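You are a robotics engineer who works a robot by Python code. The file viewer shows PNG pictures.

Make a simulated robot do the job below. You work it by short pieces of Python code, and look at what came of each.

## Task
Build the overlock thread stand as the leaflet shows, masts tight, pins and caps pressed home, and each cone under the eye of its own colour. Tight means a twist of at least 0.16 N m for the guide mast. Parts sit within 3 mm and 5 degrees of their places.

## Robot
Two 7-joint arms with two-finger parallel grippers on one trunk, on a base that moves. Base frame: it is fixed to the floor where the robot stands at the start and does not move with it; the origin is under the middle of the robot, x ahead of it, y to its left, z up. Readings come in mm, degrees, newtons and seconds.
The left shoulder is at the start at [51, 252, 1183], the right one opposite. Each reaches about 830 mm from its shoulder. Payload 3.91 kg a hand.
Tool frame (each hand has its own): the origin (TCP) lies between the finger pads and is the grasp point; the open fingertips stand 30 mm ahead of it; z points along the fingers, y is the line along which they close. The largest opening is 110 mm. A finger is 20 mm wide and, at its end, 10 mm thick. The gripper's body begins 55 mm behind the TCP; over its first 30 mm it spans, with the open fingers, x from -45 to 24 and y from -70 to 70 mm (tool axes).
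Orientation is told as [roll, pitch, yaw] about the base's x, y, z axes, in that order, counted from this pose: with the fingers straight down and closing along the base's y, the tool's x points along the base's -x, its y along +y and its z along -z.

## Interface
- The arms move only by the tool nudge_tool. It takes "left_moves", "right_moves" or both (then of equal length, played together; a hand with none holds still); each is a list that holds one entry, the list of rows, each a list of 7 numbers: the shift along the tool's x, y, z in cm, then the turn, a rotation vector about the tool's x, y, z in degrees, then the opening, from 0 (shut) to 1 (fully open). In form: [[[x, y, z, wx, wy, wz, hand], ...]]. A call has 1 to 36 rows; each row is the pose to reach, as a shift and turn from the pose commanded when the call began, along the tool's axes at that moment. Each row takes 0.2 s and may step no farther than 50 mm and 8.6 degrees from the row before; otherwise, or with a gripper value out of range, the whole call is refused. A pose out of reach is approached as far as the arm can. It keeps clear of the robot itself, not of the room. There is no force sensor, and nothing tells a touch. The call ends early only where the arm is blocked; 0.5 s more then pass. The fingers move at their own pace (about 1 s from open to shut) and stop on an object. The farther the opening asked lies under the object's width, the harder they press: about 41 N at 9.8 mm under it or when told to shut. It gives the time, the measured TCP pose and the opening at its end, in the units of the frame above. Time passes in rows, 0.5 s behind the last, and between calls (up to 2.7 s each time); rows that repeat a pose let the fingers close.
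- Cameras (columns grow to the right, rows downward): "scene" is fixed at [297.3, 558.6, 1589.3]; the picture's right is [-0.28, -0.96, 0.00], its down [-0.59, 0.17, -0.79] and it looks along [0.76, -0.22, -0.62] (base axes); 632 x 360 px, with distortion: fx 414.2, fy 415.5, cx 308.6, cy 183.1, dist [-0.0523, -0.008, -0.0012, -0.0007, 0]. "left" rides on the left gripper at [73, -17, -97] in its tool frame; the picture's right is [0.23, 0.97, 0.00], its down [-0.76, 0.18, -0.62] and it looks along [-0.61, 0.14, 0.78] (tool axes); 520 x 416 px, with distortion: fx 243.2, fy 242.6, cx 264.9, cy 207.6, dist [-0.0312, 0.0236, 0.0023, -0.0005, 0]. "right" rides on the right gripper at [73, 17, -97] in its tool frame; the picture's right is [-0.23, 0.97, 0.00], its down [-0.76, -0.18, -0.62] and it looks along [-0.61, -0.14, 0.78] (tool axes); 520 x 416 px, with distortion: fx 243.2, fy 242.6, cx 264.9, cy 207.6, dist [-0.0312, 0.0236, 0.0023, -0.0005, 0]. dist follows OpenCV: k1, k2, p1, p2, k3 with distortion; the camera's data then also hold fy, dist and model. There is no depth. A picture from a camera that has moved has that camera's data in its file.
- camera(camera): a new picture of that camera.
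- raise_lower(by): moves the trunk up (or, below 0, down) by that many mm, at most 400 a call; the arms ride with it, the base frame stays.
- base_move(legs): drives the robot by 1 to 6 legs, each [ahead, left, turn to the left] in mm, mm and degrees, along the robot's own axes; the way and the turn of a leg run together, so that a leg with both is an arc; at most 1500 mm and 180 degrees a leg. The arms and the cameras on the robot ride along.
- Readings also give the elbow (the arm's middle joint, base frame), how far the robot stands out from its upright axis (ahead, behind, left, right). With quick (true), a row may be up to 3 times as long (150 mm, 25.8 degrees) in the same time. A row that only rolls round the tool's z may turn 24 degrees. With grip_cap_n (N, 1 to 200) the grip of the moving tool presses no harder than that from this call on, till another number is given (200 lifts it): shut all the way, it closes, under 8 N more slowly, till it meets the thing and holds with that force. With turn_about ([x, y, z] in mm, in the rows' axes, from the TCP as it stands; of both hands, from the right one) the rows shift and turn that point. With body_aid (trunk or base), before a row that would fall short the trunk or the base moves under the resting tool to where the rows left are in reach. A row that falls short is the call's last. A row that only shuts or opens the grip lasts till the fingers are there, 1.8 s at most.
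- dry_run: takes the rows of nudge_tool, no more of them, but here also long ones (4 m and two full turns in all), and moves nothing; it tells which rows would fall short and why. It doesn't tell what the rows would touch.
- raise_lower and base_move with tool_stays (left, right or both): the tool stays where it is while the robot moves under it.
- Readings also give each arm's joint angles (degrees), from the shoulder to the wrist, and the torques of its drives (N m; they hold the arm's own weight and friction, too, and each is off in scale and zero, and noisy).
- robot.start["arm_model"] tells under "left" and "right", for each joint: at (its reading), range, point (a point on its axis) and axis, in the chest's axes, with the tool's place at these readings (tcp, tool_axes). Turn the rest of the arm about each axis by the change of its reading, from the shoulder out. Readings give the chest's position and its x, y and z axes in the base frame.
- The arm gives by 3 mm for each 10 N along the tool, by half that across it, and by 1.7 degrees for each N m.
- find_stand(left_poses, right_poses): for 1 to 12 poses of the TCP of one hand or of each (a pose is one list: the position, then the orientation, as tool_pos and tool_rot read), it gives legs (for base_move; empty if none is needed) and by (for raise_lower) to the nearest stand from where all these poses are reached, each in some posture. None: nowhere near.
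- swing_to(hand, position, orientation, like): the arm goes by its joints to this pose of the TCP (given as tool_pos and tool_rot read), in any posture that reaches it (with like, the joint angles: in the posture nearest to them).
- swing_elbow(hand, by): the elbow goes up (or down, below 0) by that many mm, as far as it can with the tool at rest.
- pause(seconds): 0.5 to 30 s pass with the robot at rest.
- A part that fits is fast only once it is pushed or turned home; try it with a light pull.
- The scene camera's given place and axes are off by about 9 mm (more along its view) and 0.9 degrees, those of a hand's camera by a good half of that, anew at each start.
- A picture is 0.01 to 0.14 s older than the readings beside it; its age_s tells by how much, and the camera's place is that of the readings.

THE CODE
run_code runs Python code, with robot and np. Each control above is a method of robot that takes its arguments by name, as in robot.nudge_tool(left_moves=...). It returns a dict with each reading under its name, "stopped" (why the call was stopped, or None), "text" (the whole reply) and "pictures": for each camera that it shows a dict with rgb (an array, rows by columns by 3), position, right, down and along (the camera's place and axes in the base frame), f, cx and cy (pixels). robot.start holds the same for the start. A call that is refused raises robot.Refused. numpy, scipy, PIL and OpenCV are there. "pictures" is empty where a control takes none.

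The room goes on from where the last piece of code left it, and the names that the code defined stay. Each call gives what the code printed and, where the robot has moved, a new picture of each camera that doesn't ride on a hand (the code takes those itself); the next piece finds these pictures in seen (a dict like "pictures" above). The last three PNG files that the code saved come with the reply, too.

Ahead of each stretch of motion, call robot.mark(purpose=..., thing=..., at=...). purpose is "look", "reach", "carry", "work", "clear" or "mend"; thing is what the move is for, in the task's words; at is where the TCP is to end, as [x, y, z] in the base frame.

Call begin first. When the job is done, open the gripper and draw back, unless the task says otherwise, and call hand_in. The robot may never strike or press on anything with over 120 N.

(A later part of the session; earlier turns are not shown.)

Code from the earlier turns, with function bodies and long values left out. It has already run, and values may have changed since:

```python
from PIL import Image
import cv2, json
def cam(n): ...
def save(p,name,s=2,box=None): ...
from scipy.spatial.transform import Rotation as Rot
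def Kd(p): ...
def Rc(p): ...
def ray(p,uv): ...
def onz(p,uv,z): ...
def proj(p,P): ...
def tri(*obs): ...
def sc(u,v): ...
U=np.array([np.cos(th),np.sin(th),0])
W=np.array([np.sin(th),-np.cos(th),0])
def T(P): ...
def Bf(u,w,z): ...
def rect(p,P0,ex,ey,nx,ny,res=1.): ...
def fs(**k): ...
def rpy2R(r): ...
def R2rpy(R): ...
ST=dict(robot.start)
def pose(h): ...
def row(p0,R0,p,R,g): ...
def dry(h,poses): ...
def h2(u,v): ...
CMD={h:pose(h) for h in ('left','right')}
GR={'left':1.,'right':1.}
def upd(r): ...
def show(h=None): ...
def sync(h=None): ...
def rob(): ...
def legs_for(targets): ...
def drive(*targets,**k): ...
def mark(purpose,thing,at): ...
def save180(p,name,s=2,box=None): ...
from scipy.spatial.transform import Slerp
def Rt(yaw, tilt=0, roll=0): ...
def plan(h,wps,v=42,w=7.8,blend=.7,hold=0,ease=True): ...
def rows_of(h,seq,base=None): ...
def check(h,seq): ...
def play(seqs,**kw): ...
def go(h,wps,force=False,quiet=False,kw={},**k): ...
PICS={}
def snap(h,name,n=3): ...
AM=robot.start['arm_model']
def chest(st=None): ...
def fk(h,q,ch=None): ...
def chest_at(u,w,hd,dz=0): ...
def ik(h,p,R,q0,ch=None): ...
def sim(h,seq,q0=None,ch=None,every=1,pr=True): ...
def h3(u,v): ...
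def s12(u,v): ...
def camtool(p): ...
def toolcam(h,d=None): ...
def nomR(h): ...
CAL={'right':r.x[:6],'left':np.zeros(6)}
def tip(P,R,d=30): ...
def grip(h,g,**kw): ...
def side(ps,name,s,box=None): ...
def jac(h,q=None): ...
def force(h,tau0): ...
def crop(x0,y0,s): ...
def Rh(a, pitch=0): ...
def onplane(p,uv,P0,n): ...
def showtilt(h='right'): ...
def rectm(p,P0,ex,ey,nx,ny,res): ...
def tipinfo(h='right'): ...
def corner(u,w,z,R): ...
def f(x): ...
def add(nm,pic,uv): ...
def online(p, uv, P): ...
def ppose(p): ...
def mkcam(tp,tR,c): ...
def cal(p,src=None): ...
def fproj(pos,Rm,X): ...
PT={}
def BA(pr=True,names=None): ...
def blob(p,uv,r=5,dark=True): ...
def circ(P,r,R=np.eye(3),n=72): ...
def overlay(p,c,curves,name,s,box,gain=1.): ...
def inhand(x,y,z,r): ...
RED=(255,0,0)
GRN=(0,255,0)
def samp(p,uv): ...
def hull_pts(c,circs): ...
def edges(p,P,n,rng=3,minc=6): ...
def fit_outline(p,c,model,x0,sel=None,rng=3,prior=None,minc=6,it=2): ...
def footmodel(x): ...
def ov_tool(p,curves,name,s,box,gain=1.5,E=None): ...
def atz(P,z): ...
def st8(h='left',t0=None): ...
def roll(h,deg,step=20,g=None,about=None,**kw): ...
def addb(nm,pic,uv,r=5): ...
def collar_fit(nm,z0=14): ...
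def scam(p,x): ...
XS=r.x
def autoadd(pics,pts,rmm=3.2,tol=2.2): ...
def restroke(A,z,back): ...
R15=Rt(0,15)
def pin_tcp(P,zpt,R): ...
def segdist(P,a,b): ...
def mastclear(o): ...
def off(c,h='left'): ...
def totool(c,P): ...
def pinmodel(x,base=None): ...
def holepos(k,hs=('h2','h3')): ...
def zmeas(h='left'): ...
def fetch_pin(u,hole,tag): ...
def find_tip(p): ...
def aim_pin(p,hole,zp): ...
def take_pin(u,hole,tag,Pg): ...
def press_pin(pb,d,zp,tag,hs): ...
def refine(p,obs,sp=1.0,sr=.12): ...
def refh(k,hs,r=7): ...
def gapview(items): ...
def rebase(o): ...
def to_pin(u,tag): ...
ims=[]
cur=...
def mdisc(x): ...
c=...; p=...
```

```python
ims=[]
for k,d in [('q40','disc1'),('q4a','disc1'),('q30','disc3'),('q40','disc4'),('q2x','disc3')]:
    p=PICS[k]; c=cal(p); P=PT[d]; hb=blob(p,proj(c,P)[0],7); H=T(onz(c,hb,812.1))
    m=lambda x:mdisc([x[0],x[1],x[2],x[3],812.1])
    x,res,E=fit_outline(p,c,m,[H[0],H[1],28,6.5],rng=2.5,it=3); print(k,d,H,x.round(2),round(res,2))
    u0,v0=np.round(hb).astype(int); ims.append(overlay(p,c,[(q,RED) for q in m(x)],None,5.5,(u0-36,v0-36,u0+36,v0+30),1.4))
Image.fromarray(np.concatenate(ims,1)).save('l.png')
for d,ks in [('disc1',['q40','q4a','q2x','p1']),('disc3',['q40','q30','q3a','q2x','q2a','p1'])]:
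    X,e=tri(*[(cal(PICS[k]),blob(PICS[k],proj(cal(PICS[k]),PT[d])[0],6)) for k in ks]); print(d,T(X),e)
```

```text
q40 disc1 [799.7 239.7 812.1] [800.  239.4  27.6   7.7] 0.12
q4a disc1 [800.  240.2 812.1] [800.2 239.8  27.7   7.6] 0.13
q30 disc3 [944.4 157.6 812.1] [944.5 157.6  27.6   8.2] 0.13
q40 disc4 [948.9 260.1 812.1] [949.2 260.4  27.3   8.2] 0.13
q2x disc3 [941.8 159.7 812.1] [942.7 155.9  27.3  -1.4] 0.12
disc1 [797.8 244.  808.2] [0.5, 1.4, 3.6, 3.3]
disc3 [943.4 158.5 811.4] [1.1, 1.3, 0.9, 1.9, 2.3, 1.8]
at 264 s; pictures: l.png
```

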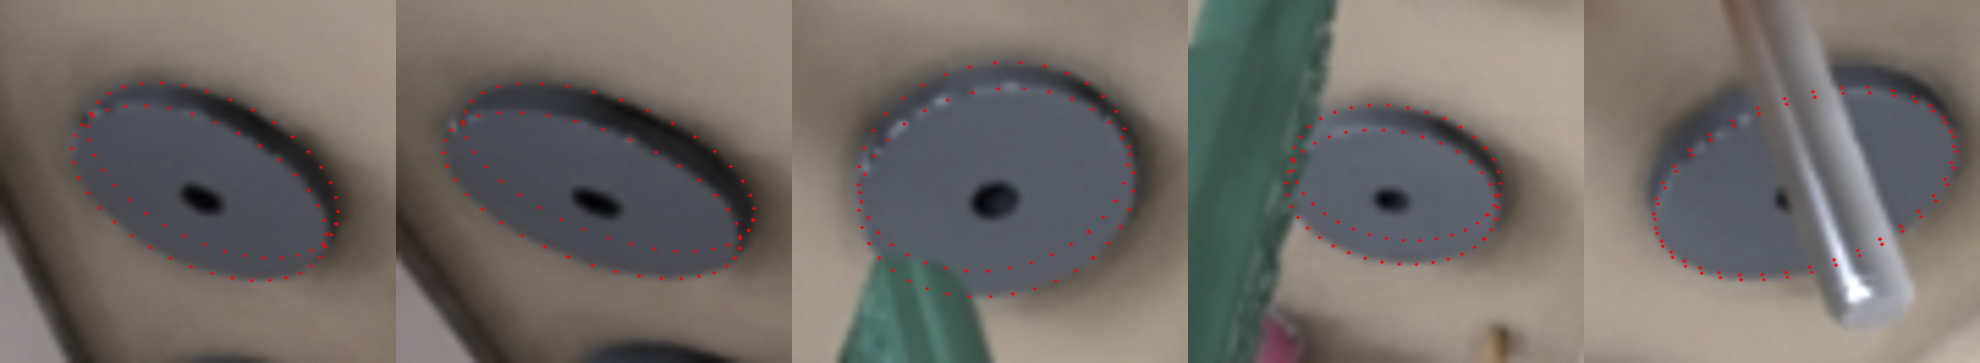

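```python
print(np.array(AM['left']['range']).tolist())
R33=Rt(0,33); ZF=803.7
def fwd(R):
    f=R[:,2].copy(); f[2]=0; return f/np.linalg.norm(f)
def disc_tcp(Pc,zf,R=R33): return atz(Pc-10*fwd(R),zf+31.6)
DISC={'disc1':Bf(800.2,239.3,812),'disc2':Bf(793,340.2,812),'disc3':Bf(943.5,157,812),'disc4':Bf(949,260.2,812)}
p,R=CMD['left']; Pg=disc_tcp(DISC['disc1'],ZF)
wl=[(p+[0,0,45]-6*W,R15,.3,24),(Bf(490,52,962),Rt(0,18)),(Bf(560,75,968),Rt(0,22),.4),(Bf(690,160,960),Rt(0,29),.6),(Pg+[0,0,70]-15*U-10*W,R33,.66),(Pg+[0,0,33],R33,.66,25)]
seq=plan('left',wl,blend=.6); o=sim('left',seq); print('clear',mastclear(o)); print(check('left',seq))
Ph=disc_tcp(PT['h1'],911.7+20)
sv=CMD['left']; CMD['left']=(Pg,R33)
wl2=[(Pg+[0,0,40],R33,0,25),(Bf(740,195,950),R33),(Bf(630,140,975),R33),(Bf(545,72,975),R33),(Bf(480,54,972),R33),(Ph+40*U+[0,0,4],R33),(Ph,R33,0,25),(disc_tcp(PT['h1'],817.4),R33)]
seq2=plan('left',wl2,blend=.6); CMD['left']=sv
o2=sim('left',seq2,q0=o[-1][0]); print('clear',mastclear(o2))
print(check('left',seq+seq2))
```

```text
[[-66.0, 170.0], [-23.0, 147.0], [-147.0, 147.0], [2.0, 144.0], [-164.0, 164.0], [-115.0, 115.0], [-172.0, 172.0]]
0 [444.4  64.  908.9] e 0.0 elb [ 752.1   15.7 1115.5] wr [ 444.4   14.8 1092.4] [ 96.4  46.7 -88.8 122.2  60.5 -88.6  96.1]
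1 [447.1  60.8 930.7] e 0.0 elb [ 755.4   16.4 1125.5] wr [ 447.1   11.1 1114. ] [ 98.4  47.4 -87.4 124.2  63.1 -90.7  96.5]
2 [464.9  57.  949.1] e 0.0 elb [ 773.4    9.8 1135.5] wr [ 464.9    3.6 1131.4] [100.   50.9 -86.3 128.   64.3 -92.   96.3]
3 [498.5  57.6 960.8] e 0.0 elb [ 807.    -8.2 1144.6] wr [ 498.5   -2.5 1141. ] [100.8  57.6 -85.8 132.5  63.5 -91.5  94.2]
4 [535.4  67.6 965.6] e 0.0 elb [ 841.9  -33.4 1152.1] wr [ 535.4    0.8 1143.4] [100.8  65.1 -85.7 134.6  61.9 -88.9  89.5]
5 [570.9  83.6 966.7] e 0.0 elb [ 870.7  -60.6 1158.4] wr [ 570.9   10.7 1142.1] [100.6  72.  -85.8 134.4  60.3 -84.9  83.7]
6 [604.5 104.1 965.2] e 0.0 elb [ 891.5  -84.9 1163.4] wr [ 604.5   25.7 1138.3] [100.1  77.5 -86.  132.1  59.1 -80.   77.4]
7 [637.5 125.7 963.2] e 0.0 elb [ 906.3 -105.8 1167.8] wr [ 637.5   41.9 1133.7] [ 99.6  82.  -86.3 128.7  58.3 -74.8  71.4]
8 [670.3 147.1 960.3] e 0.0 elb [ 916.6 -122.7 1171.3] wr [ 670.3   58.1 1128.1] [ 99.   85.5 -86.8 124.6  58.1 -69.4  65.6]
9 [702.1 167.4 951.4] e 0.0 elb [ 922.8 -134.2 1173. ] wr [ 702.1   74.  1116.8] [ 98.   87.7 -87.7 119.7  57.8 -63.5  60.6]
10 [732.5 186.4 935.5] e 0.0 elb [ 925.6 -139.8 1172.8] wr [ 732.5   89.2 1098.8] [ 96.4  88.8 -89.1 114.1  57.6 -57.   56.4]
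11 [761.8 204.7 918.1] e 0.0 elb [ 925.9 -140.6 1171.2] wr [ 761.8  104.1 1079.3] [ 94.9  88.8 -90.6 107.8  58.  -50.5  52.4]
12 [784.1 218.8 899.4] e 0.0 elb [ 924.  -136.8 1167.9] wr [ 784.1  115.8 1059.1] [ 93.3  87.9 -92.1 102.1  58.7 -45.   49.4]
13 [795.8 226.4 878.8] e 0.0 elb [ 920.4 -130.3 1163. ] wr [ 795.8  122.9 1038.2] [ 91.6  86.5 -93.5  97.9  58.8 -40.8  48.5]
14 [800.2 229.3 868.3] e 0.0 elb [ 918.2 -126.7 1160.2] wr [ 800.2  125.8 1027.6] [ 90.7  85.6 -94.1  95.9  58.8 -38.9  48.3]
clear 132.41149414266752
every row is in reach
0 [800.  229.2 847.4] e 0.0 elb [ 914.  -120.2 1154.2] wr [ 800.   125.7 1006.7] [ 88.8  84.  -95.4  94.   56.6 -36.2  50.6]
1 [796.  226.9 872.3] e 0.0 elb [ 919.1 -128.2 1161.2] wr [ 796.   123.4 1031.7] [ 90.9  85.9 -93.8  97.2  58.2 -39.9  49.1]
2 [779.6 217.6 900.2] e 0.0 elb [ 923.7 -136.4 1167.7] wr [ 779.6  114.1 1059.5] [ 93.1  87.9 -91.8 102.9  57.8 -45.4  50.6]
3 [755.9 204.2 928.7] e 0.0 elb [ 926.7 -142.1 1172.5] wr [ 755.9  100.7 1088.1] [ 95.3  89.2 -89.7 109.5  57.1 -51.7  53.5]
4 [727.5 189.  949.8] e 0.0 elb [ 926.4 -141.3 1174.2] wr [ 727.5   85.5 1109.2] [ 97.   89.1 -88.  115.6  56.  -57.7  57.8]
5 [693.5 171.8 960.5] e 0.0 elb [ 921.9 -132.4 1172.8] wr [ 693.5   68.3 1119.8] [ 97.9  87.4 -87.2 121.4  53.8 -63.3  63.8]
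6 [658.3 153.9 968.4] e 0.0 elb [ 913.7 -117.7 1169.7] wr [ 658.3   50.4 1127.7] [ 98.7  84.4 -86.6 126.5  52.  -69.1  70. ]
7 [624.2 133.6 973.7] e 0.0 elb [ 902.2  -99.7 1165.7] wr [ 624.2   30.2 1133. ] [ 99.2  80.7 -86.2 131.1  50.4 -75.   76.4]
8 [592.  109.6 974.9] e 0.0 elb [ 887.3  -79.8 1160.2] wr [ 592.1    6.1 1134.3] [ 99.2  76.3 -86.3 135.7  48.7 -80.8  83.2]
9 [559.9  85.5 974.9] e 0.0 elb [ 865.6  -55.8 1152.9] wr [ 559.9  -17.9 1134.2] [ 99.   70.7 -86.6 139.2  47.4 -87.   90.1]
10 [524.7  67.7 974. ] e 0.0 elb [ 833.   -27.2 1143.7] wr [ 524.7  -35.8 1133.3] [ 99.   63.  -86.9 140.4  46.8 -93.1  96.5]
11 [486.1  57.7 972.5] e 0.0 elb [ 791.3   -0.  1134.5] wr [ 486.1  -45.7 1131.8] [ 99.   54.4 -87.2 138.8  46.9 -98.  101.5]
12 [446.2  54.5 971.4] e 0.0 elb [ 746.9   20.2 1127.5] wr [ 446.2  -48.9 1130.7] [  99.2   45.9  -87.3  134.9   47.3 -101.3  104.7]
13 [405.9  54.6 970.5] e 0.0 elb [ 703.2   33.3 1122.7] wr [ 405.9  -48.9 1129.9] [  99.5   38.   -87.3  129.6   47.6 -103.3  106.5]
14 [365.5  54.9 969.7] e 0.0 elb [ 660.9   40.1 1119.6] wr [ 365.5  -48.6 1129.1] [  99.8   30.7  -87.3  123.6   47.8 -104.3  107.4]
15 [325.1  55.2 968.9] e 0.0 elb [ 620.1   41.7 1118. ] wr [ 325.1  -48.3 1128.2] [ 100.1   23.7  -87.4  116.9   47.9 -104.5  107.5]
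16 [285.   55.5 968.1] e 0.0 elb [ 581.    38.7 1117.7] wr [ 285.   -48.  1127.4] [ 100.4   16.9  -87.4  109.5   47.8 -104.1  107. ]
17 [248.6  55.7 966.9] e 0.0 elb [ 546.5   32.2 1118.2] wr [ 248.6  -47.8 1126.2] [ 100.7   10.9  -87.6  102.1   47.5 -103.2  106. ]
18 [221.9  55.8 963.1] e 0.0 elb [ 521.8   24.9 1117.7] wr [ 221.9  -47.7 1122.5] [ 100.7    6.5  -87.9   96.2   47.1 -101.9  105.1]
19 [207.4  55.8 945.4] e 0.0 elb [ 508.8   18.4 1109.6] wr [ 207.4  -47.7 1104.8] [ 99.4   4.  -89.2  92.2  45.6 -99.9 104.9]
20 [204.6  55.8 909.4] e 0.0 elb [ 506.4   12.7 1091.9] wr [ 204.6  -47.7 1068.8] [ 96.5   3.3 -91.9  89.6  42.8 -96.6 105.6]
21 [204.6  55.8 869.2] e 0.0 elb [ 505.3    5.7 1072.5] wr [ 204.5  -47.7 1028.5] [ 93.3   2.7 -94.7  86.5  39.8 -92.8 106.4]
22 [204.6  55.8 849. ] e 0.0 elb [ 504.3    1.5 1062.9] wr [ 204.5  -47.7 1008.3] [ 91.6   2.3 -96.   84.6  38.3 -90.9 106.8]
clear 132.7751500143085
every row is in reach
at 264 s; pictures: scene
```

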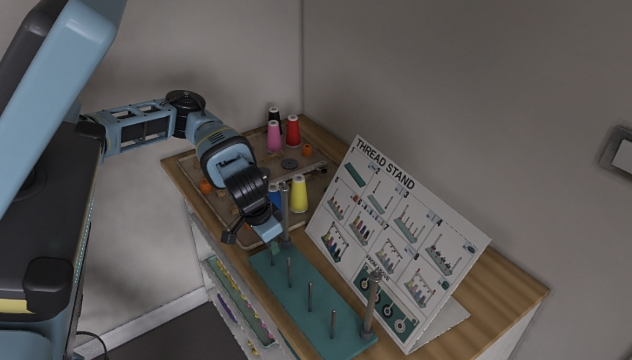

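```python
def boxpts(x,y,z,s=6):
    g=[np.linspace(a,b,max(2,int(abs(b-a)/s)+2)) for a,b in (x,y,z)]; P=np.stack(np.meshgrid(*g,indexing='ij'),-1).reshape(-1,3)
    k=np.zeros(len(P),bool)
    for i,(a,b) in enumerate((x,y,z)): k|=np.isclose(P[:,i],a)|np.isclose(P[:,i],b)
    return P[k]
def cylpts(r,z0,z1,c=(0,0)):
    t=np.linspace(0,2*np.pi,36,endpoint=False); return np.array([[c[0]+r*np.cos(a),c[1]+r*np.sin(a),z] for z in np.linspace(z0,z1,12) for a in t])
_tc=toolcam('left',CAL['left']); CAMB=boxpts((-22,32),(-23,23),(-26,3))@Rc(_tc).T+_tc['position']
BODY=np.r_[boxpts((-45,24),(-70,70),(-85,-55)),cylpts(46,-190,-85),boxpts((24,60),(-35,10),(-125,-95))]
def handpts(wd):
    f=[]
    for s in (1,-1):
        f+=[boxpts((-10,10),(s*wd/2,s*(wd/2+10)),(5,30),4),boxpts((-12,12),(s*wd/2,s*(wd/2+19)),(-55,5),5)]
    return {'fing':np.concatenate(f),'body':BODY,'cam':CAMB}
# obstacles: name -> (u,w,r_bottom,r_top,z0,z1)
OB={'mastL':(481,127.9,8,8,817,1004),'colL':(481,127.9,12.5,12.5,1000,1009),'tipL':(481,127.9,4,4,1009,1026),'footL':(481,127.9,14,14,817,845),
    'mastR':(168.6,127.8,8,8,817,1004),'colR':(168.6,127.8,12.5,12.5,1000,1009),'tipR':(168.6,127.8,4,4,1009,1026),'footR':(168.6,127.8,14,14,817,845)}
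for i in range(4): OB['pin%d'%(i+1)]=(204.55+80*i,65.8,4,4,817,912)
for k,(u,w) in dict(hold1=(610.2,98.3),hold2=(824.6,117.6),hold3=(825.2,58.5),hold4=(813.9,424.3)).items(): OB[k]=(u,w,20,16,803,837)
for k,(u,w) in dict(blue=(607.1,170),yellow=(602,248.1),pink=(903.5,347.9),black=(986.5,399.4),red=(900,421),green=(578.4,422.5)).items(): OB[k]=(u,w,26,18,803,909)
for k,P in DISC.items(): OB[k]=(*T(P)[:2],28,28,803,812)
for i,w in enumerate((148,228,308,388)): OB['eye%d'%i]=(673-i*1.3,w,11,11,828,840)
for i,u in enumerate((688,777,867,957)): OB['blk%d'%i]=(u,82.5,15,15,803,822)
OB['cap1']=(566.1,361.8,9,9,803,816);OB['cap2']=(615.2,361,9,9,803,816)
BX={'bar':(716,746,100,438,803,818),'rest':(872,888,275,375,803,818),'wallL':(1075,1200,-2000,600,0,3000),'wallB':(-500,1200,590,700,0,3000),'plate':(150,499,26,145,799,817.4)}
def TT(P): return np.stack([(P-Bf(0,0,0))@U,(P-Bf(0,0,0))@W,P[:,2]],1)
def obdist(Q,skip=()):
    out={}
    for k,(u,w,r0,r1,z0,z1) in OB.items():
        if k in skip: continue
        zc=np.clip(Q[:,2],z0,z1); dr=np.hypot(Q[:,0]-u,Q[:,1]-w)-(r0+(r1-r0)*(zc-z0)/(z1-z0)); dz=np.maximum(Q[:,2]-z1,z0-Q[:,2])
        out[k]=(np.hypot(np.maximum(dr,0),np.maximum(dz,0))+np.minimum(np.maximum(dr,dz),0)).min()
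    for k,b in BX.items():
        if k in skip: continue
        d=np.maximum(np.array(b[::2])-Q,Q-np.array(b[1::2])); out[k]=(np.linalg.norm(np.maximum(d,0),axis=1)+np.minimum(d.max(1),0)).min()
    # leaflet: a leaning sheet
    A=np.array([93,174,799.]);e1=np.array([418,32,0.]);L1=np.linalg.norm(e1);e1/=L1;e2=np.array([497.5-511,357-206,1062-799.]);L2=np.linalg.norm(e2);e2/=L2
    a=np.clip((Q-A)@e1,0,L1);b=np.clip((Q-A)@e2,0,L2); out['leaflet']=np.linalg.norm(Q-A-a[:,None]*e1-b[:,None]*e2,axis=1).min()
    return out
def clearance(seq,held=None,wd=None,skip=(),lim=18,start=None):
    res={}; prev=start or (*CMD['left'],GR['left'])
    for i,cur in enumerate(seq):
        for f in (.25,.5,.75,1):
            p=prev[0]*(1-f)+cur[0]*f; R=Slerp([0,1],Rot.from_matrix([prev[1],cur[1]]))(f).as_matrix(); g=prev[2]*(1-f)+cur[2]*f
            H=handpts(wd if wd is not None else g*110)
            if held is not None: H['held']=held
            for n,X in H.items():
                for k,d in obdist(TT(X@R.T+p),skip).items():
                    if d<lim and d<res.get((n,k),(1e9,))[0]: res[(n,k)]=(round(float(d),1),i)
        prev=cur
    print('near:',{f'{a}-{b}':v for (a,b),v in sorted(res.items(),key=lambda x:x[1])})
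clearance(seq+[(Pg,R33,.66)],start=(*CMD['left'],.25))
def heldpts(Pc,tcp,R,r0,r1,z0,z1):
    X=np.concatenate([circ(atz(Pc,z),r0+(r1-r0)*(z-z0)/(z1-z0),n=36) for z in np.linspace(z0,z1,max(2,int((z1-z0)/6)))]); return (X-tcp)@R
hd=heldpts(DISC['disc1'],Pg,R33,28,28,803.7,812)
clearance(seq2,held=hd,wd=55,skip=('disc1',),start=(Pg,R33,0))
```

```text
near: {'fing-pin4': (-0.8, 2), 'fing-bar': (6.6, 15), 'fing-disc1': (8.3, 15), 'cam-hold2': (12.2, 15)}
near: {'held-plate': (0.0, 22), 'fing-plate': (1.0, 22), 'body-pin1': (5.4, 22), 'body-pin2': (9.4, 22), 'fing-bar': (12.3, 0), 'cam-hold2': (15.2, 0), 'held-pin1': (17.6, 19), 'fing-pin1': (17.9, 19)}
at 264 s; pictures: none, as the robot has not moved
```

```python
p,R=CMD['left']; Pg=disc_tcp(DISC['disc1'],ZF)
wl=[(p+[0,0,34]-3*W,R15,.36,24),(p+[0,0,62]-8*W+4*U,R15,.42,26),(Bf(495,54,972),Rt(0,18)),(Bf(560,75,972),Rt(0,22),.5),(Bf(690,160,960),Rt(0,29),.6),(Pg+[0,0,70]-15*U-10*W,R33,.64),(Pg+[0,0,33],R33,.64,25)]
GRs=GR['left']; GR['left']=.27; seq=plan('left',wl,blend=.55); GR['left']=GRs
clearance(seq,start=(p,R,.27))
mark('clear','pin',p+[0,0,55]); play({'left':[(p,R,.27)]})
mark('reach','grey disc',Pg)
go('left',wl,blend=.55,quiet=True); st8()
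p=snap('left','d1a'); c=cal(p); save(p,'l.png')
```

```text
near: {'fing-pin4': (11.0, 0)}
T [802.2 229.6 866. ] err [ 2.   0.3 -2.3] rot [-0.1  0.2  0. ] fk [ 1.8  1.5 -2. ] w 70.4 tau [10.03, 8.59, 8.48, 0.92, -0.32, 0.18, 0.15] F  q7 46.9
at 269 s; pictures: scene, l.png
```

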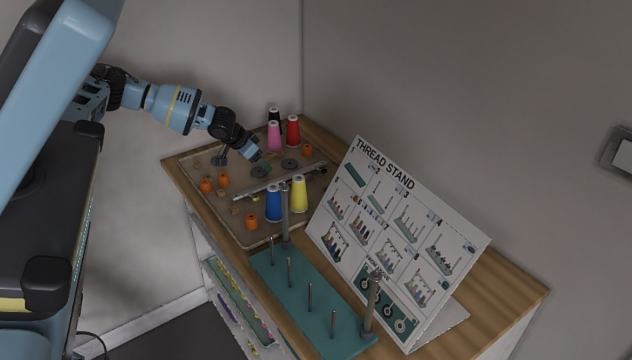

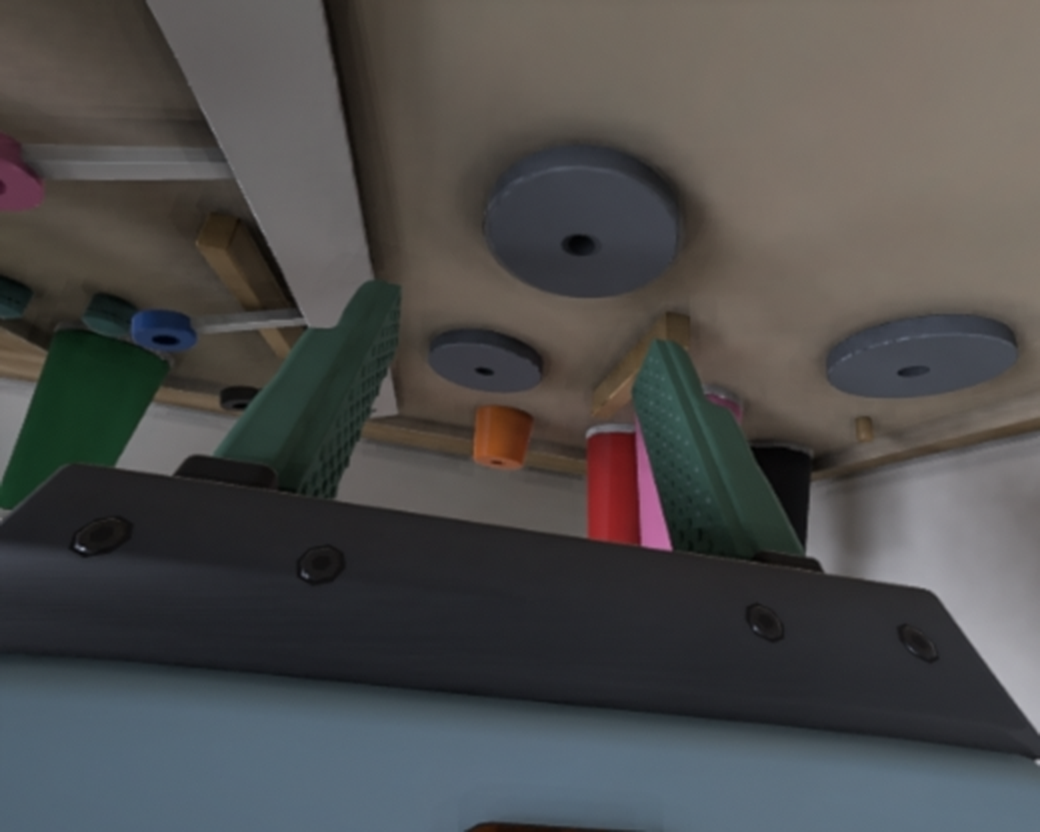

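```python
def fit_disc(p,P0,z=812.,sel=None,name='l2.png',r=None):
    c=cal(p); hb=blob(p,proj(c,atz(P0,z))[0],11); H=T(onz(c,hb,z))
    m=lambda x:mdisc([x[0],x[1],x[2],x[3],z])
    x,res,E=fit_outline(p,c,m,[H[0],H[1],27.7,7.8],rng=3,it=3,sel=sel); print('hole',H,'outline',x.round(2),round(res,2),'tcp',T(c['tp']))
    u0,v0=np.round(hb).astype(int); overlay(p,c,[(q,RED) for q in m(x)]+[(circ(Bf(x[0],x[1],z),4.8),GRN)],name,6,(u0-75,v0-60,u0+75,v0+45),1.5)
    return x,c
x,c=fit_disc(PICS['d1a'],DISC['disc1'])
for k in ['disc2','disc4']:
    hb=blob(PICS['d1a'],proj(c,DISC[k])[0],8); print(k,T(onz(c,hb,812)))
X,e=tri(*[(cal(PICS[k]),blob(PICS[k],proj(cal(PICS[k]),DISC['disc1'])[0],r)) for k,r in [('q40',6),('q4a',7),('d1a',11)]]); print(T(X),e)
```

```text
hole [799.1 250.1 812. ] outline [810.  236.5  27.5  -0. ] 0.46 tcp [802.3 230.1 866. ]
disc2 [794.7 341.6 812. ]
disc4 [952.1 260.8 812. ]
[798.8 242.8 812.5] [2.3, 1.7, 3.9]
at 269 s; pictures: l2.png
```

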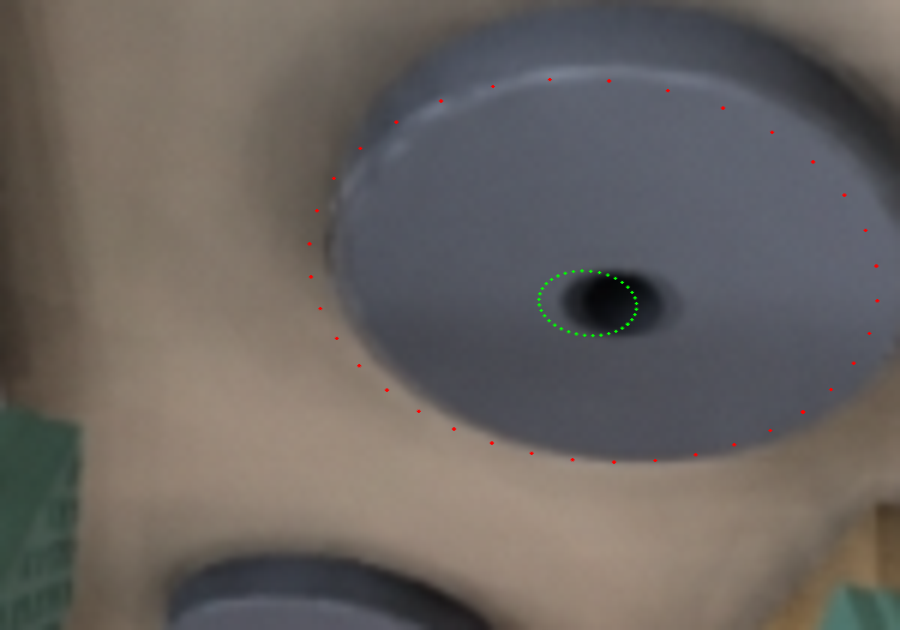

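```python
p=PICS['d1a']; c=cal(p)
cur=[]
for k,P in DISC.items(): cur+=[(circ(P,27.7),RED),(circ(P,4.8),GRN)]
cur+=[(circ(PT['hold4'],15),GRN)]
H=handpts(70.4)['fing']; cur+=[(np.repeat(H[H[:,2]>29]@c['tR'].T+c['tp'],2,0),GRN)]
overlay(p,c,cur,'l.png',2.6,(0,0,520,280),1.4)
s=snap('scene','s269',5); cs=scam(s,XS)
im1=overlay(PICS['s264'],cs,[(circ(P,27.7),RED) for P in DISC.values()],None,6,(200,130,330,200),1.4)
im2=overlay(s,cs,[(circ(P,27.7),RED) for P in DISC.values()],None,6,(200,130,330,200),1.4)
Image.fromarray(np.concatenate([im1,im2],1)).save('s.png')
print(p['position'],c['position'],p.get('age_s'))
```

```text
[1299.6  513.7  908.2] [1303.7  512.   906.6] 0.028
at 269 s; pictures: l.png, s.png
```

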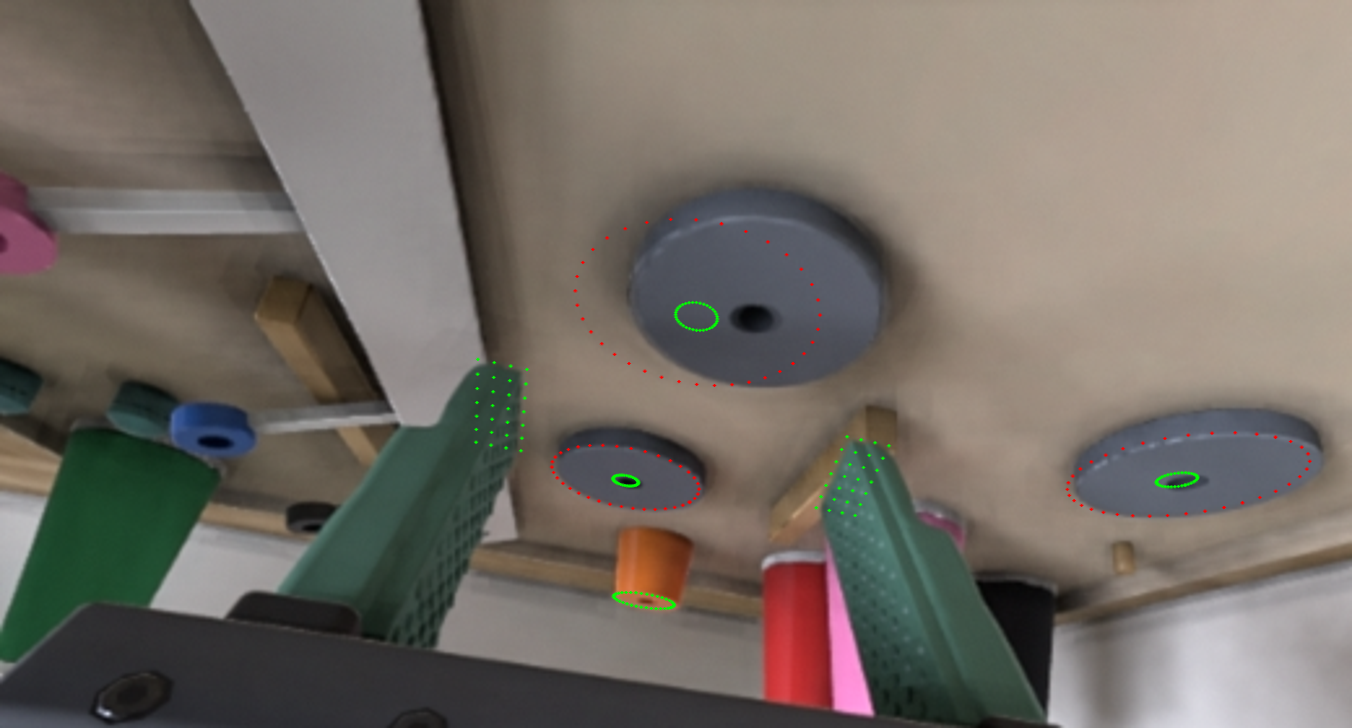

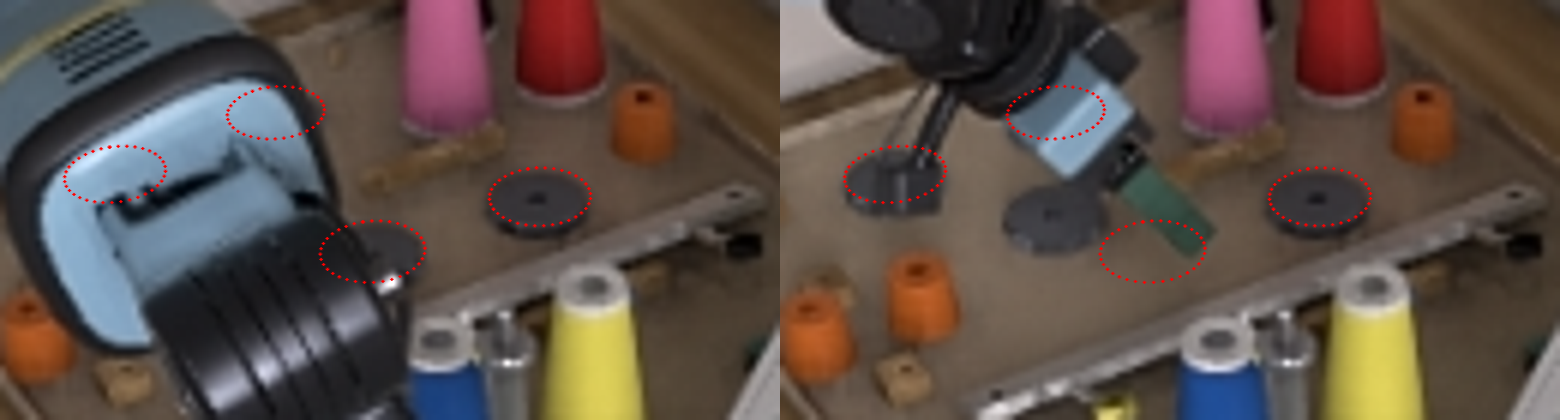

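```python
uvs=crop(200,130,6)(1050-780,215); print(uvs)
hs=blob(s,uvs,3); hl=blob(PICS['d1a'],(290,122),11); print(hs,hl)
X,e=tri((cs,hs),(cal(PICS['d1a']),hl)); print(T(X),e, T(onz(cs,hs,812)),T(onz(cal(PICS['d1a']),hl,812)))
p2=snap('left','d1b'); s2=snap('scene','s269b',3)
side([PICS['d1a'],p2],'l.png',1.8)
side([seen['scene'],s,s2],'s.png',5,(200,110,330,215))
print(ST['time'])
```

```text
(244.58333333333334, 165.41666666666666)
(np.float64(244.8686810993872), np.float64(164.91756073774536)) (np.float64(288.87669651988017), np.float64(122.04817982323868))
[802.2 184.1 855.9] [1.5, 1.5] [861.7 211.8 812. ] [812.4 235.5 812. ]
268.6
at 269 s; pictures: l.png, s.png
```

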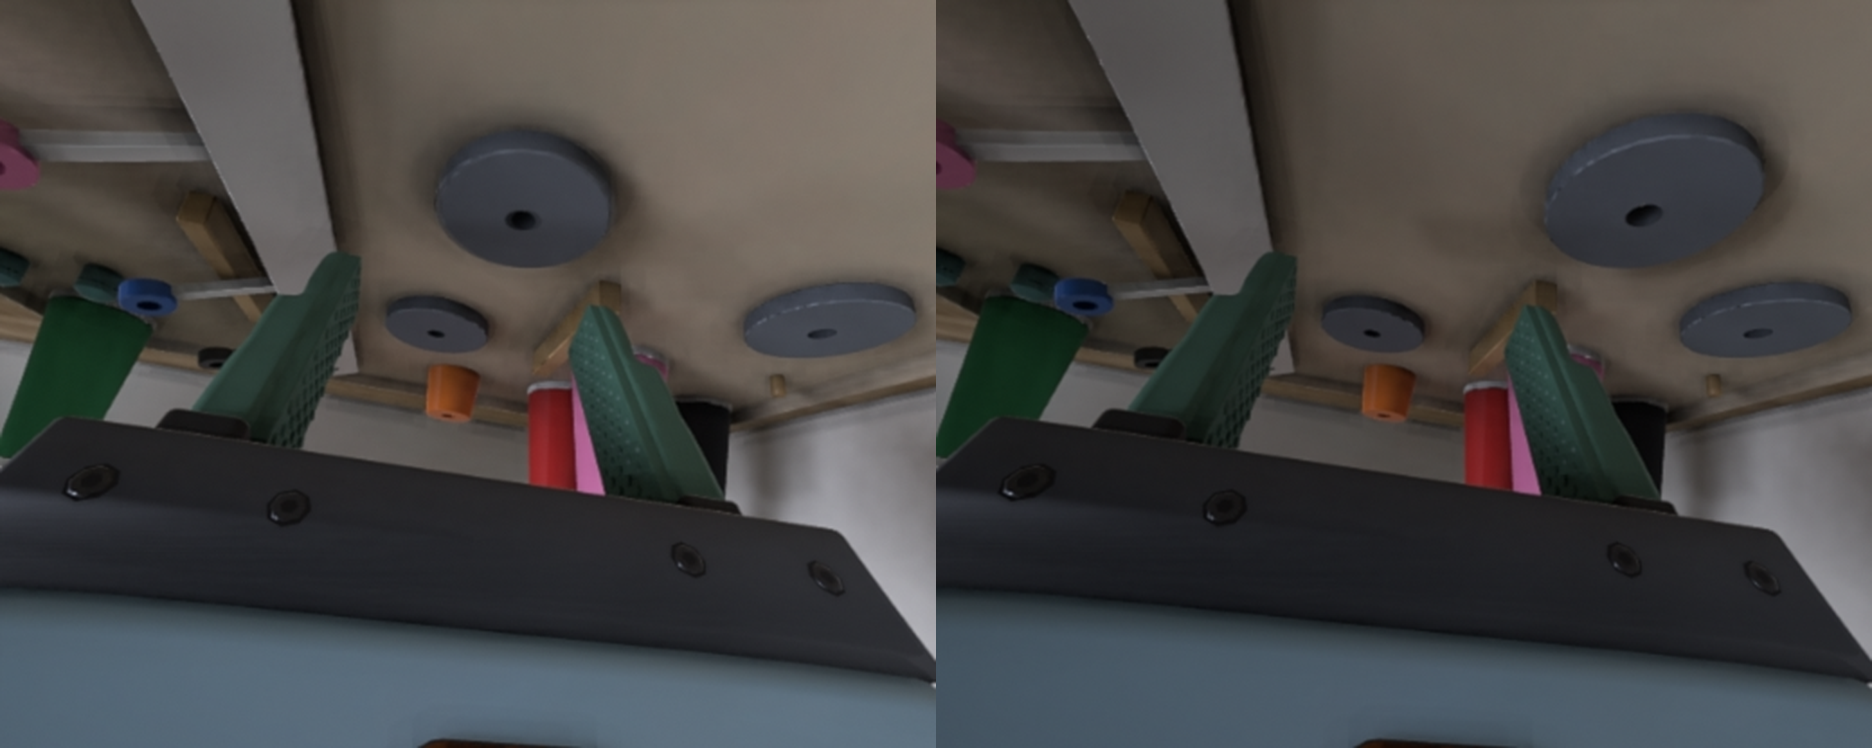

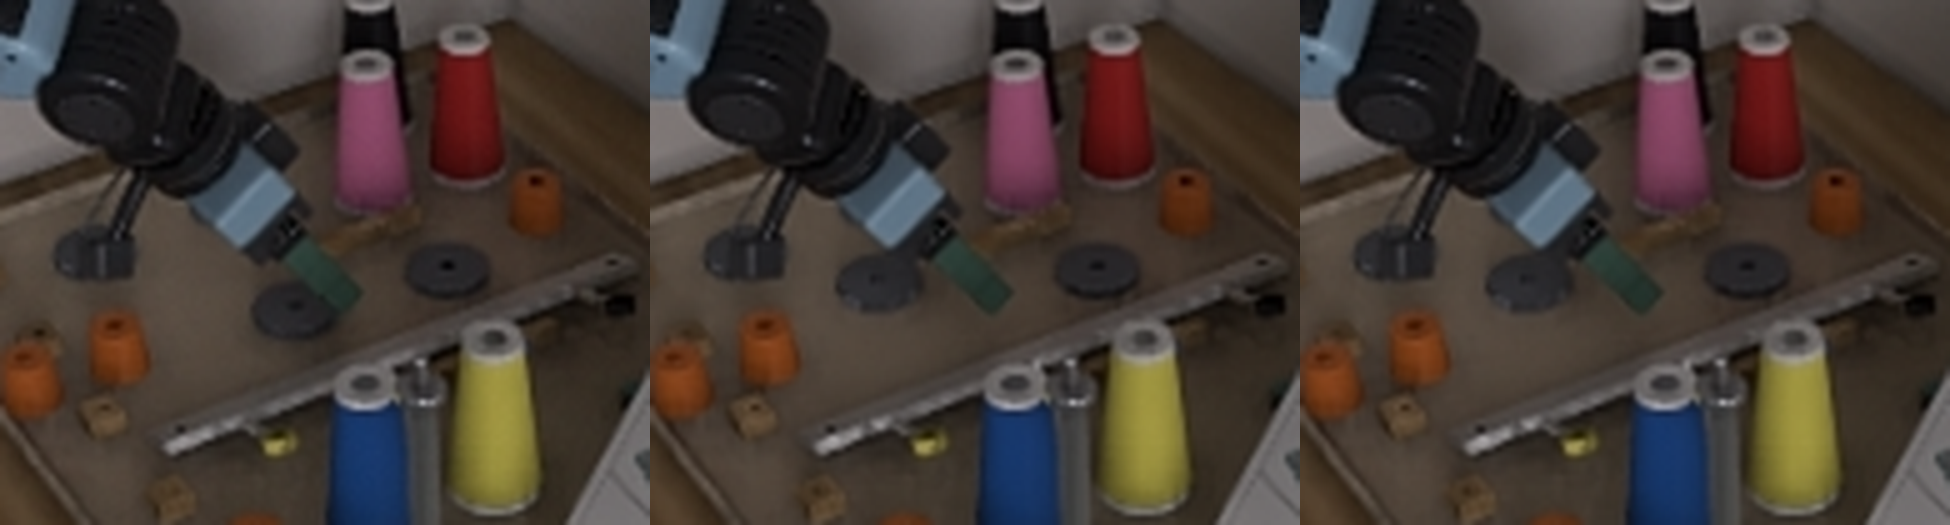

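```python
x,c=fit_disc(PICS['d1b'],Bf(862,212,812))
X,e=tri((cs,hs),(c,blob(PICS['d1b'],proj(c,Bf(x[0],x[1],812))[0],11))); print(T(X),e)
DISC['disc1']=Bf(x[0],x[1],812); OB['disc1']=(x[0],x[1],28,28,803,812)
o=off(c); print('off',T(o)-T([0,0,0]))
Pg=disc_tcp(DISC['disc1'],ZF)
wl=[(Pg+[0,0,30]+o,R33,.66,25)]
clearance(plan('left',wl)+[(Pg,R33,.64)])
```

```text
hole [863.2 214.  812. ] outline [863.8 213.8  28.1   7.1] 0.24 tcp [802.2 230.1 866. ]
[861.7 212.  812.9] [0.8, 0.8]
off [-2.  -0.8  2.3]
near: {'fing-disc1': (7.1, 4)}
at 269 s; pictures: l2.png
```

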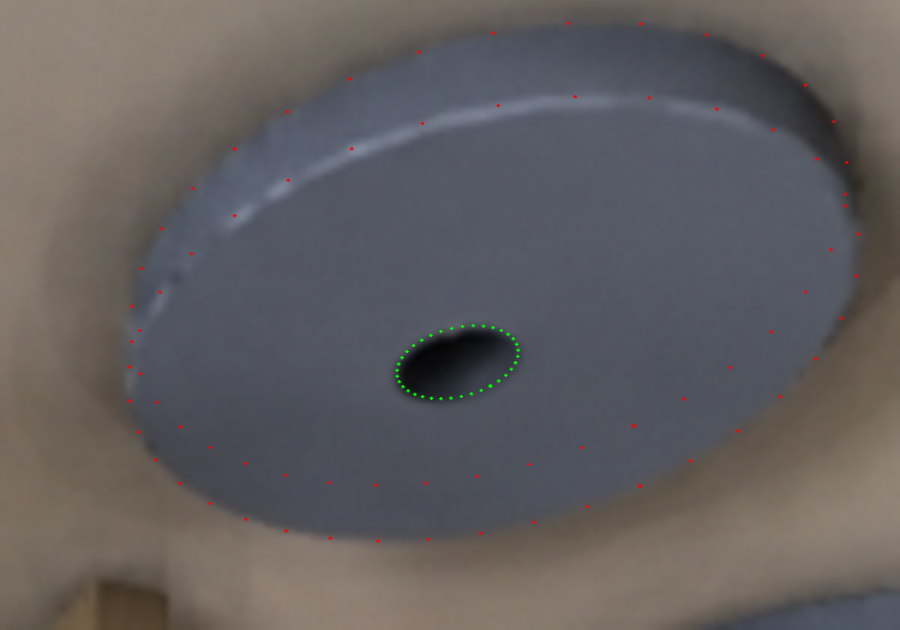

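```python
mark('reach','grey disc',Pg)
go('left',[(Pg+[0,0,26]+o,R33,.66,25)],quiet=True); st8()
p=snap('left','d1c'); x,c=fit_disc(p,DISC['disc1']); save(p,'l.png')
```

```text
T [863.8 202.8 859.8] err [ 2.1 -0.2 -3.8] rot [-0.2  0.2 -0.3] fk [ 3.4 -1.1 -2.5] w 72.6 tau [7.75, 9.74, 8.17, 0.18, -0.07, 0.31, 0.11] F  q7 37.9
hole [861.7 214.8 812. ] outline [862.1 214.7  27.6   7.7] 0.13 tcp [863.8 202.8 860.1]
at 271 s; pictures: scene, l2.png, l.png
```

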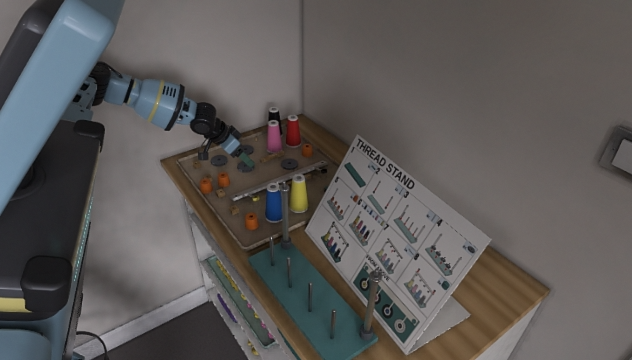

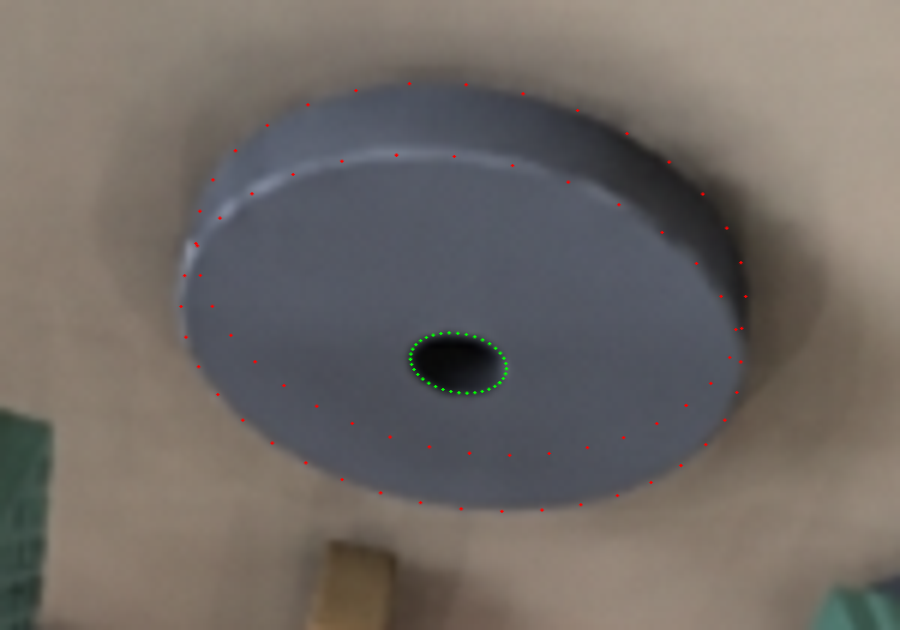

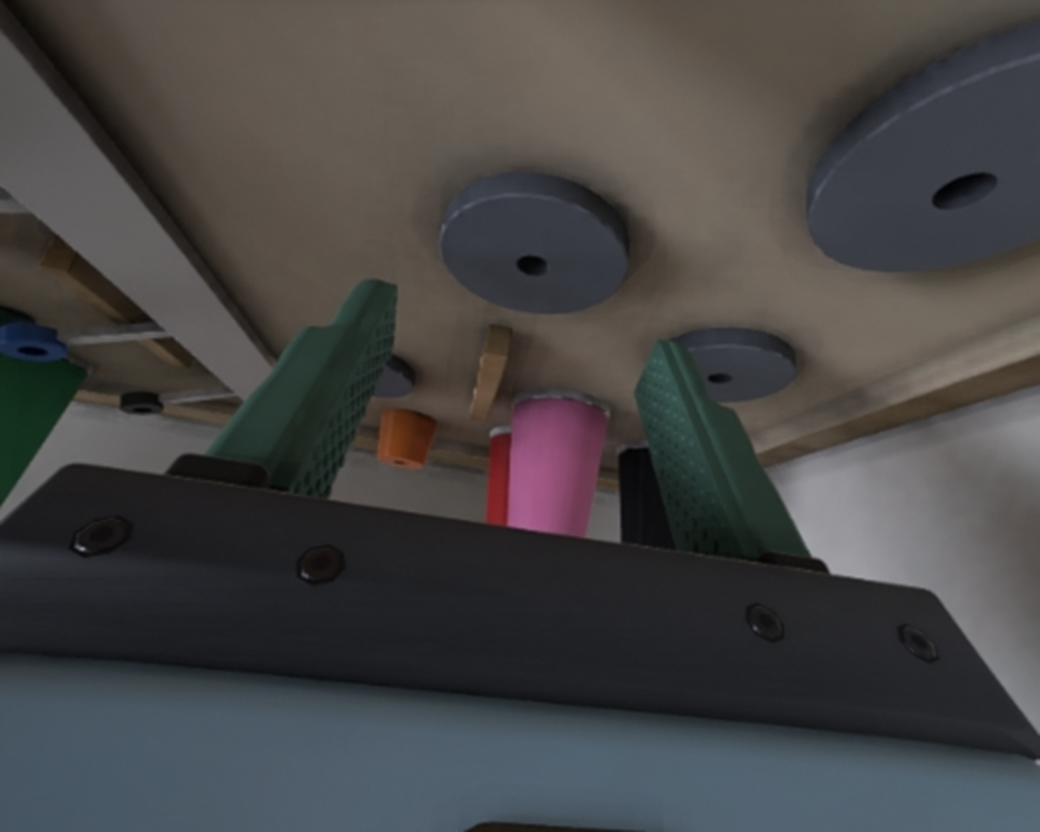

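```python
p=snap('left','d1c'); x,c=fit_disc(p,DISC['disc1']); DISC['disc1']=Bf(x[0],x[1],812)
Pg=disc_tcp(DISC['disc1'],ZF); o=off(c); o[2]=min(o[2],3.0)
mark('reach','grey disc',Pg); t0=np.array(ST['left_joint torques'])
go('left',[(Pg+o,R33,.62,10)],quiet=True); st8(t0=t0)
p=snap('left','d1d'); x,c=fit_disc(p,DISC['disc1']); save(p,'l.png'); print(T(Pg))
```

```text
hole [861.7 214.8 812. ] outline [862.1 214.4  27.8   7.1] 0.13 tcp [863.8 202.8 860.1]
T [860.4 203.4 835.3] err [ 0.5 -1.2 -3. ] rot [-0.2  0.2 -0.3] fk [ 1.5 -1.7 -2.7] w 68.5 tau [7.37, 10.16, 7.28, 0.57, 0.01, 0.14, 0.16] F [-0.1 -2.1  0.4] q7 41.1
hole [861.  215.7 812. ] outline [861.3 215.3  27.9   7.5] 0.13 tcp [860.2 203.7 835.6]
[862.1 204.4 835.3]
at 272 s; pictures: scene, l2.png, l.png
```

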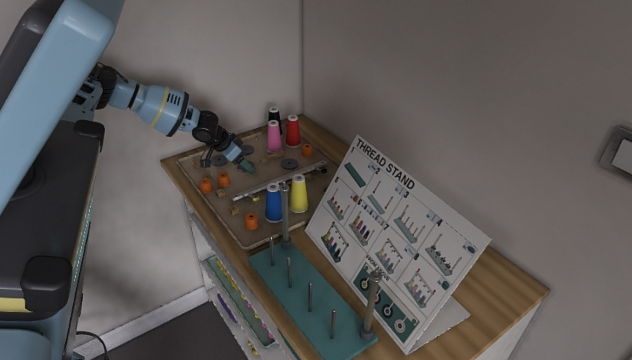

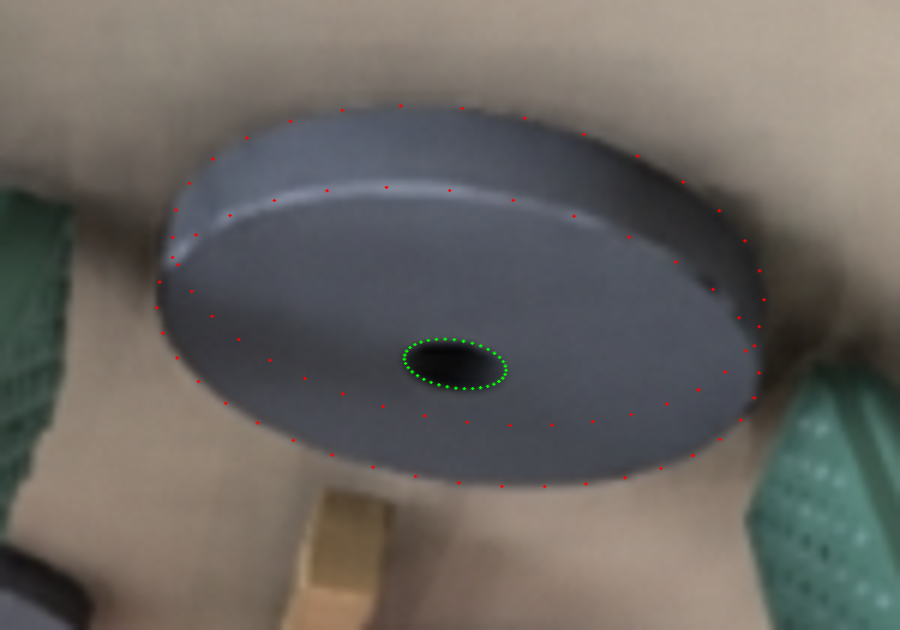

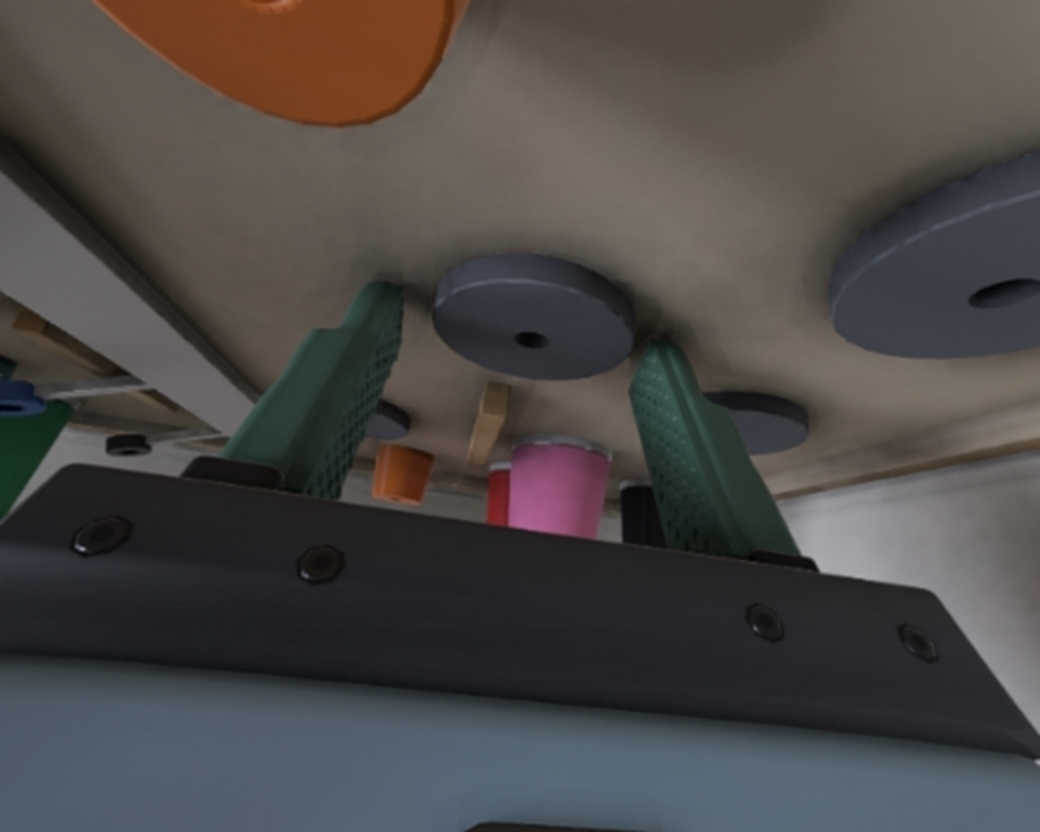

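```python
play({'left':[(*CMD['left'],.40)]},grip_cap_n=25); st8(t0=t0)
p=snap('left','d1e'); x,c=fit_disc(p,DISC['disc1']); save(p,'l.png')
```

```text
T [861.5 203.4 835.4] err [ 1.6 -1.2 -2.9] rot [-0.1  0.1 -0.2] fk [ 2.5 -1.  -2.1] w 52.4 tau [8.14, 9.64, 7.82, -0.47, -0.11, 0.24, 0.23] F [ 0.8  1.2 -1.2] q7 40.8
hole [861.8 216.7 812. ] outline [861.9 216.7  27.6   8.3] 0.19 tcp [861.9 203.8 835.2]
at 273 s; pictures: scene, l2.png, l.png
```

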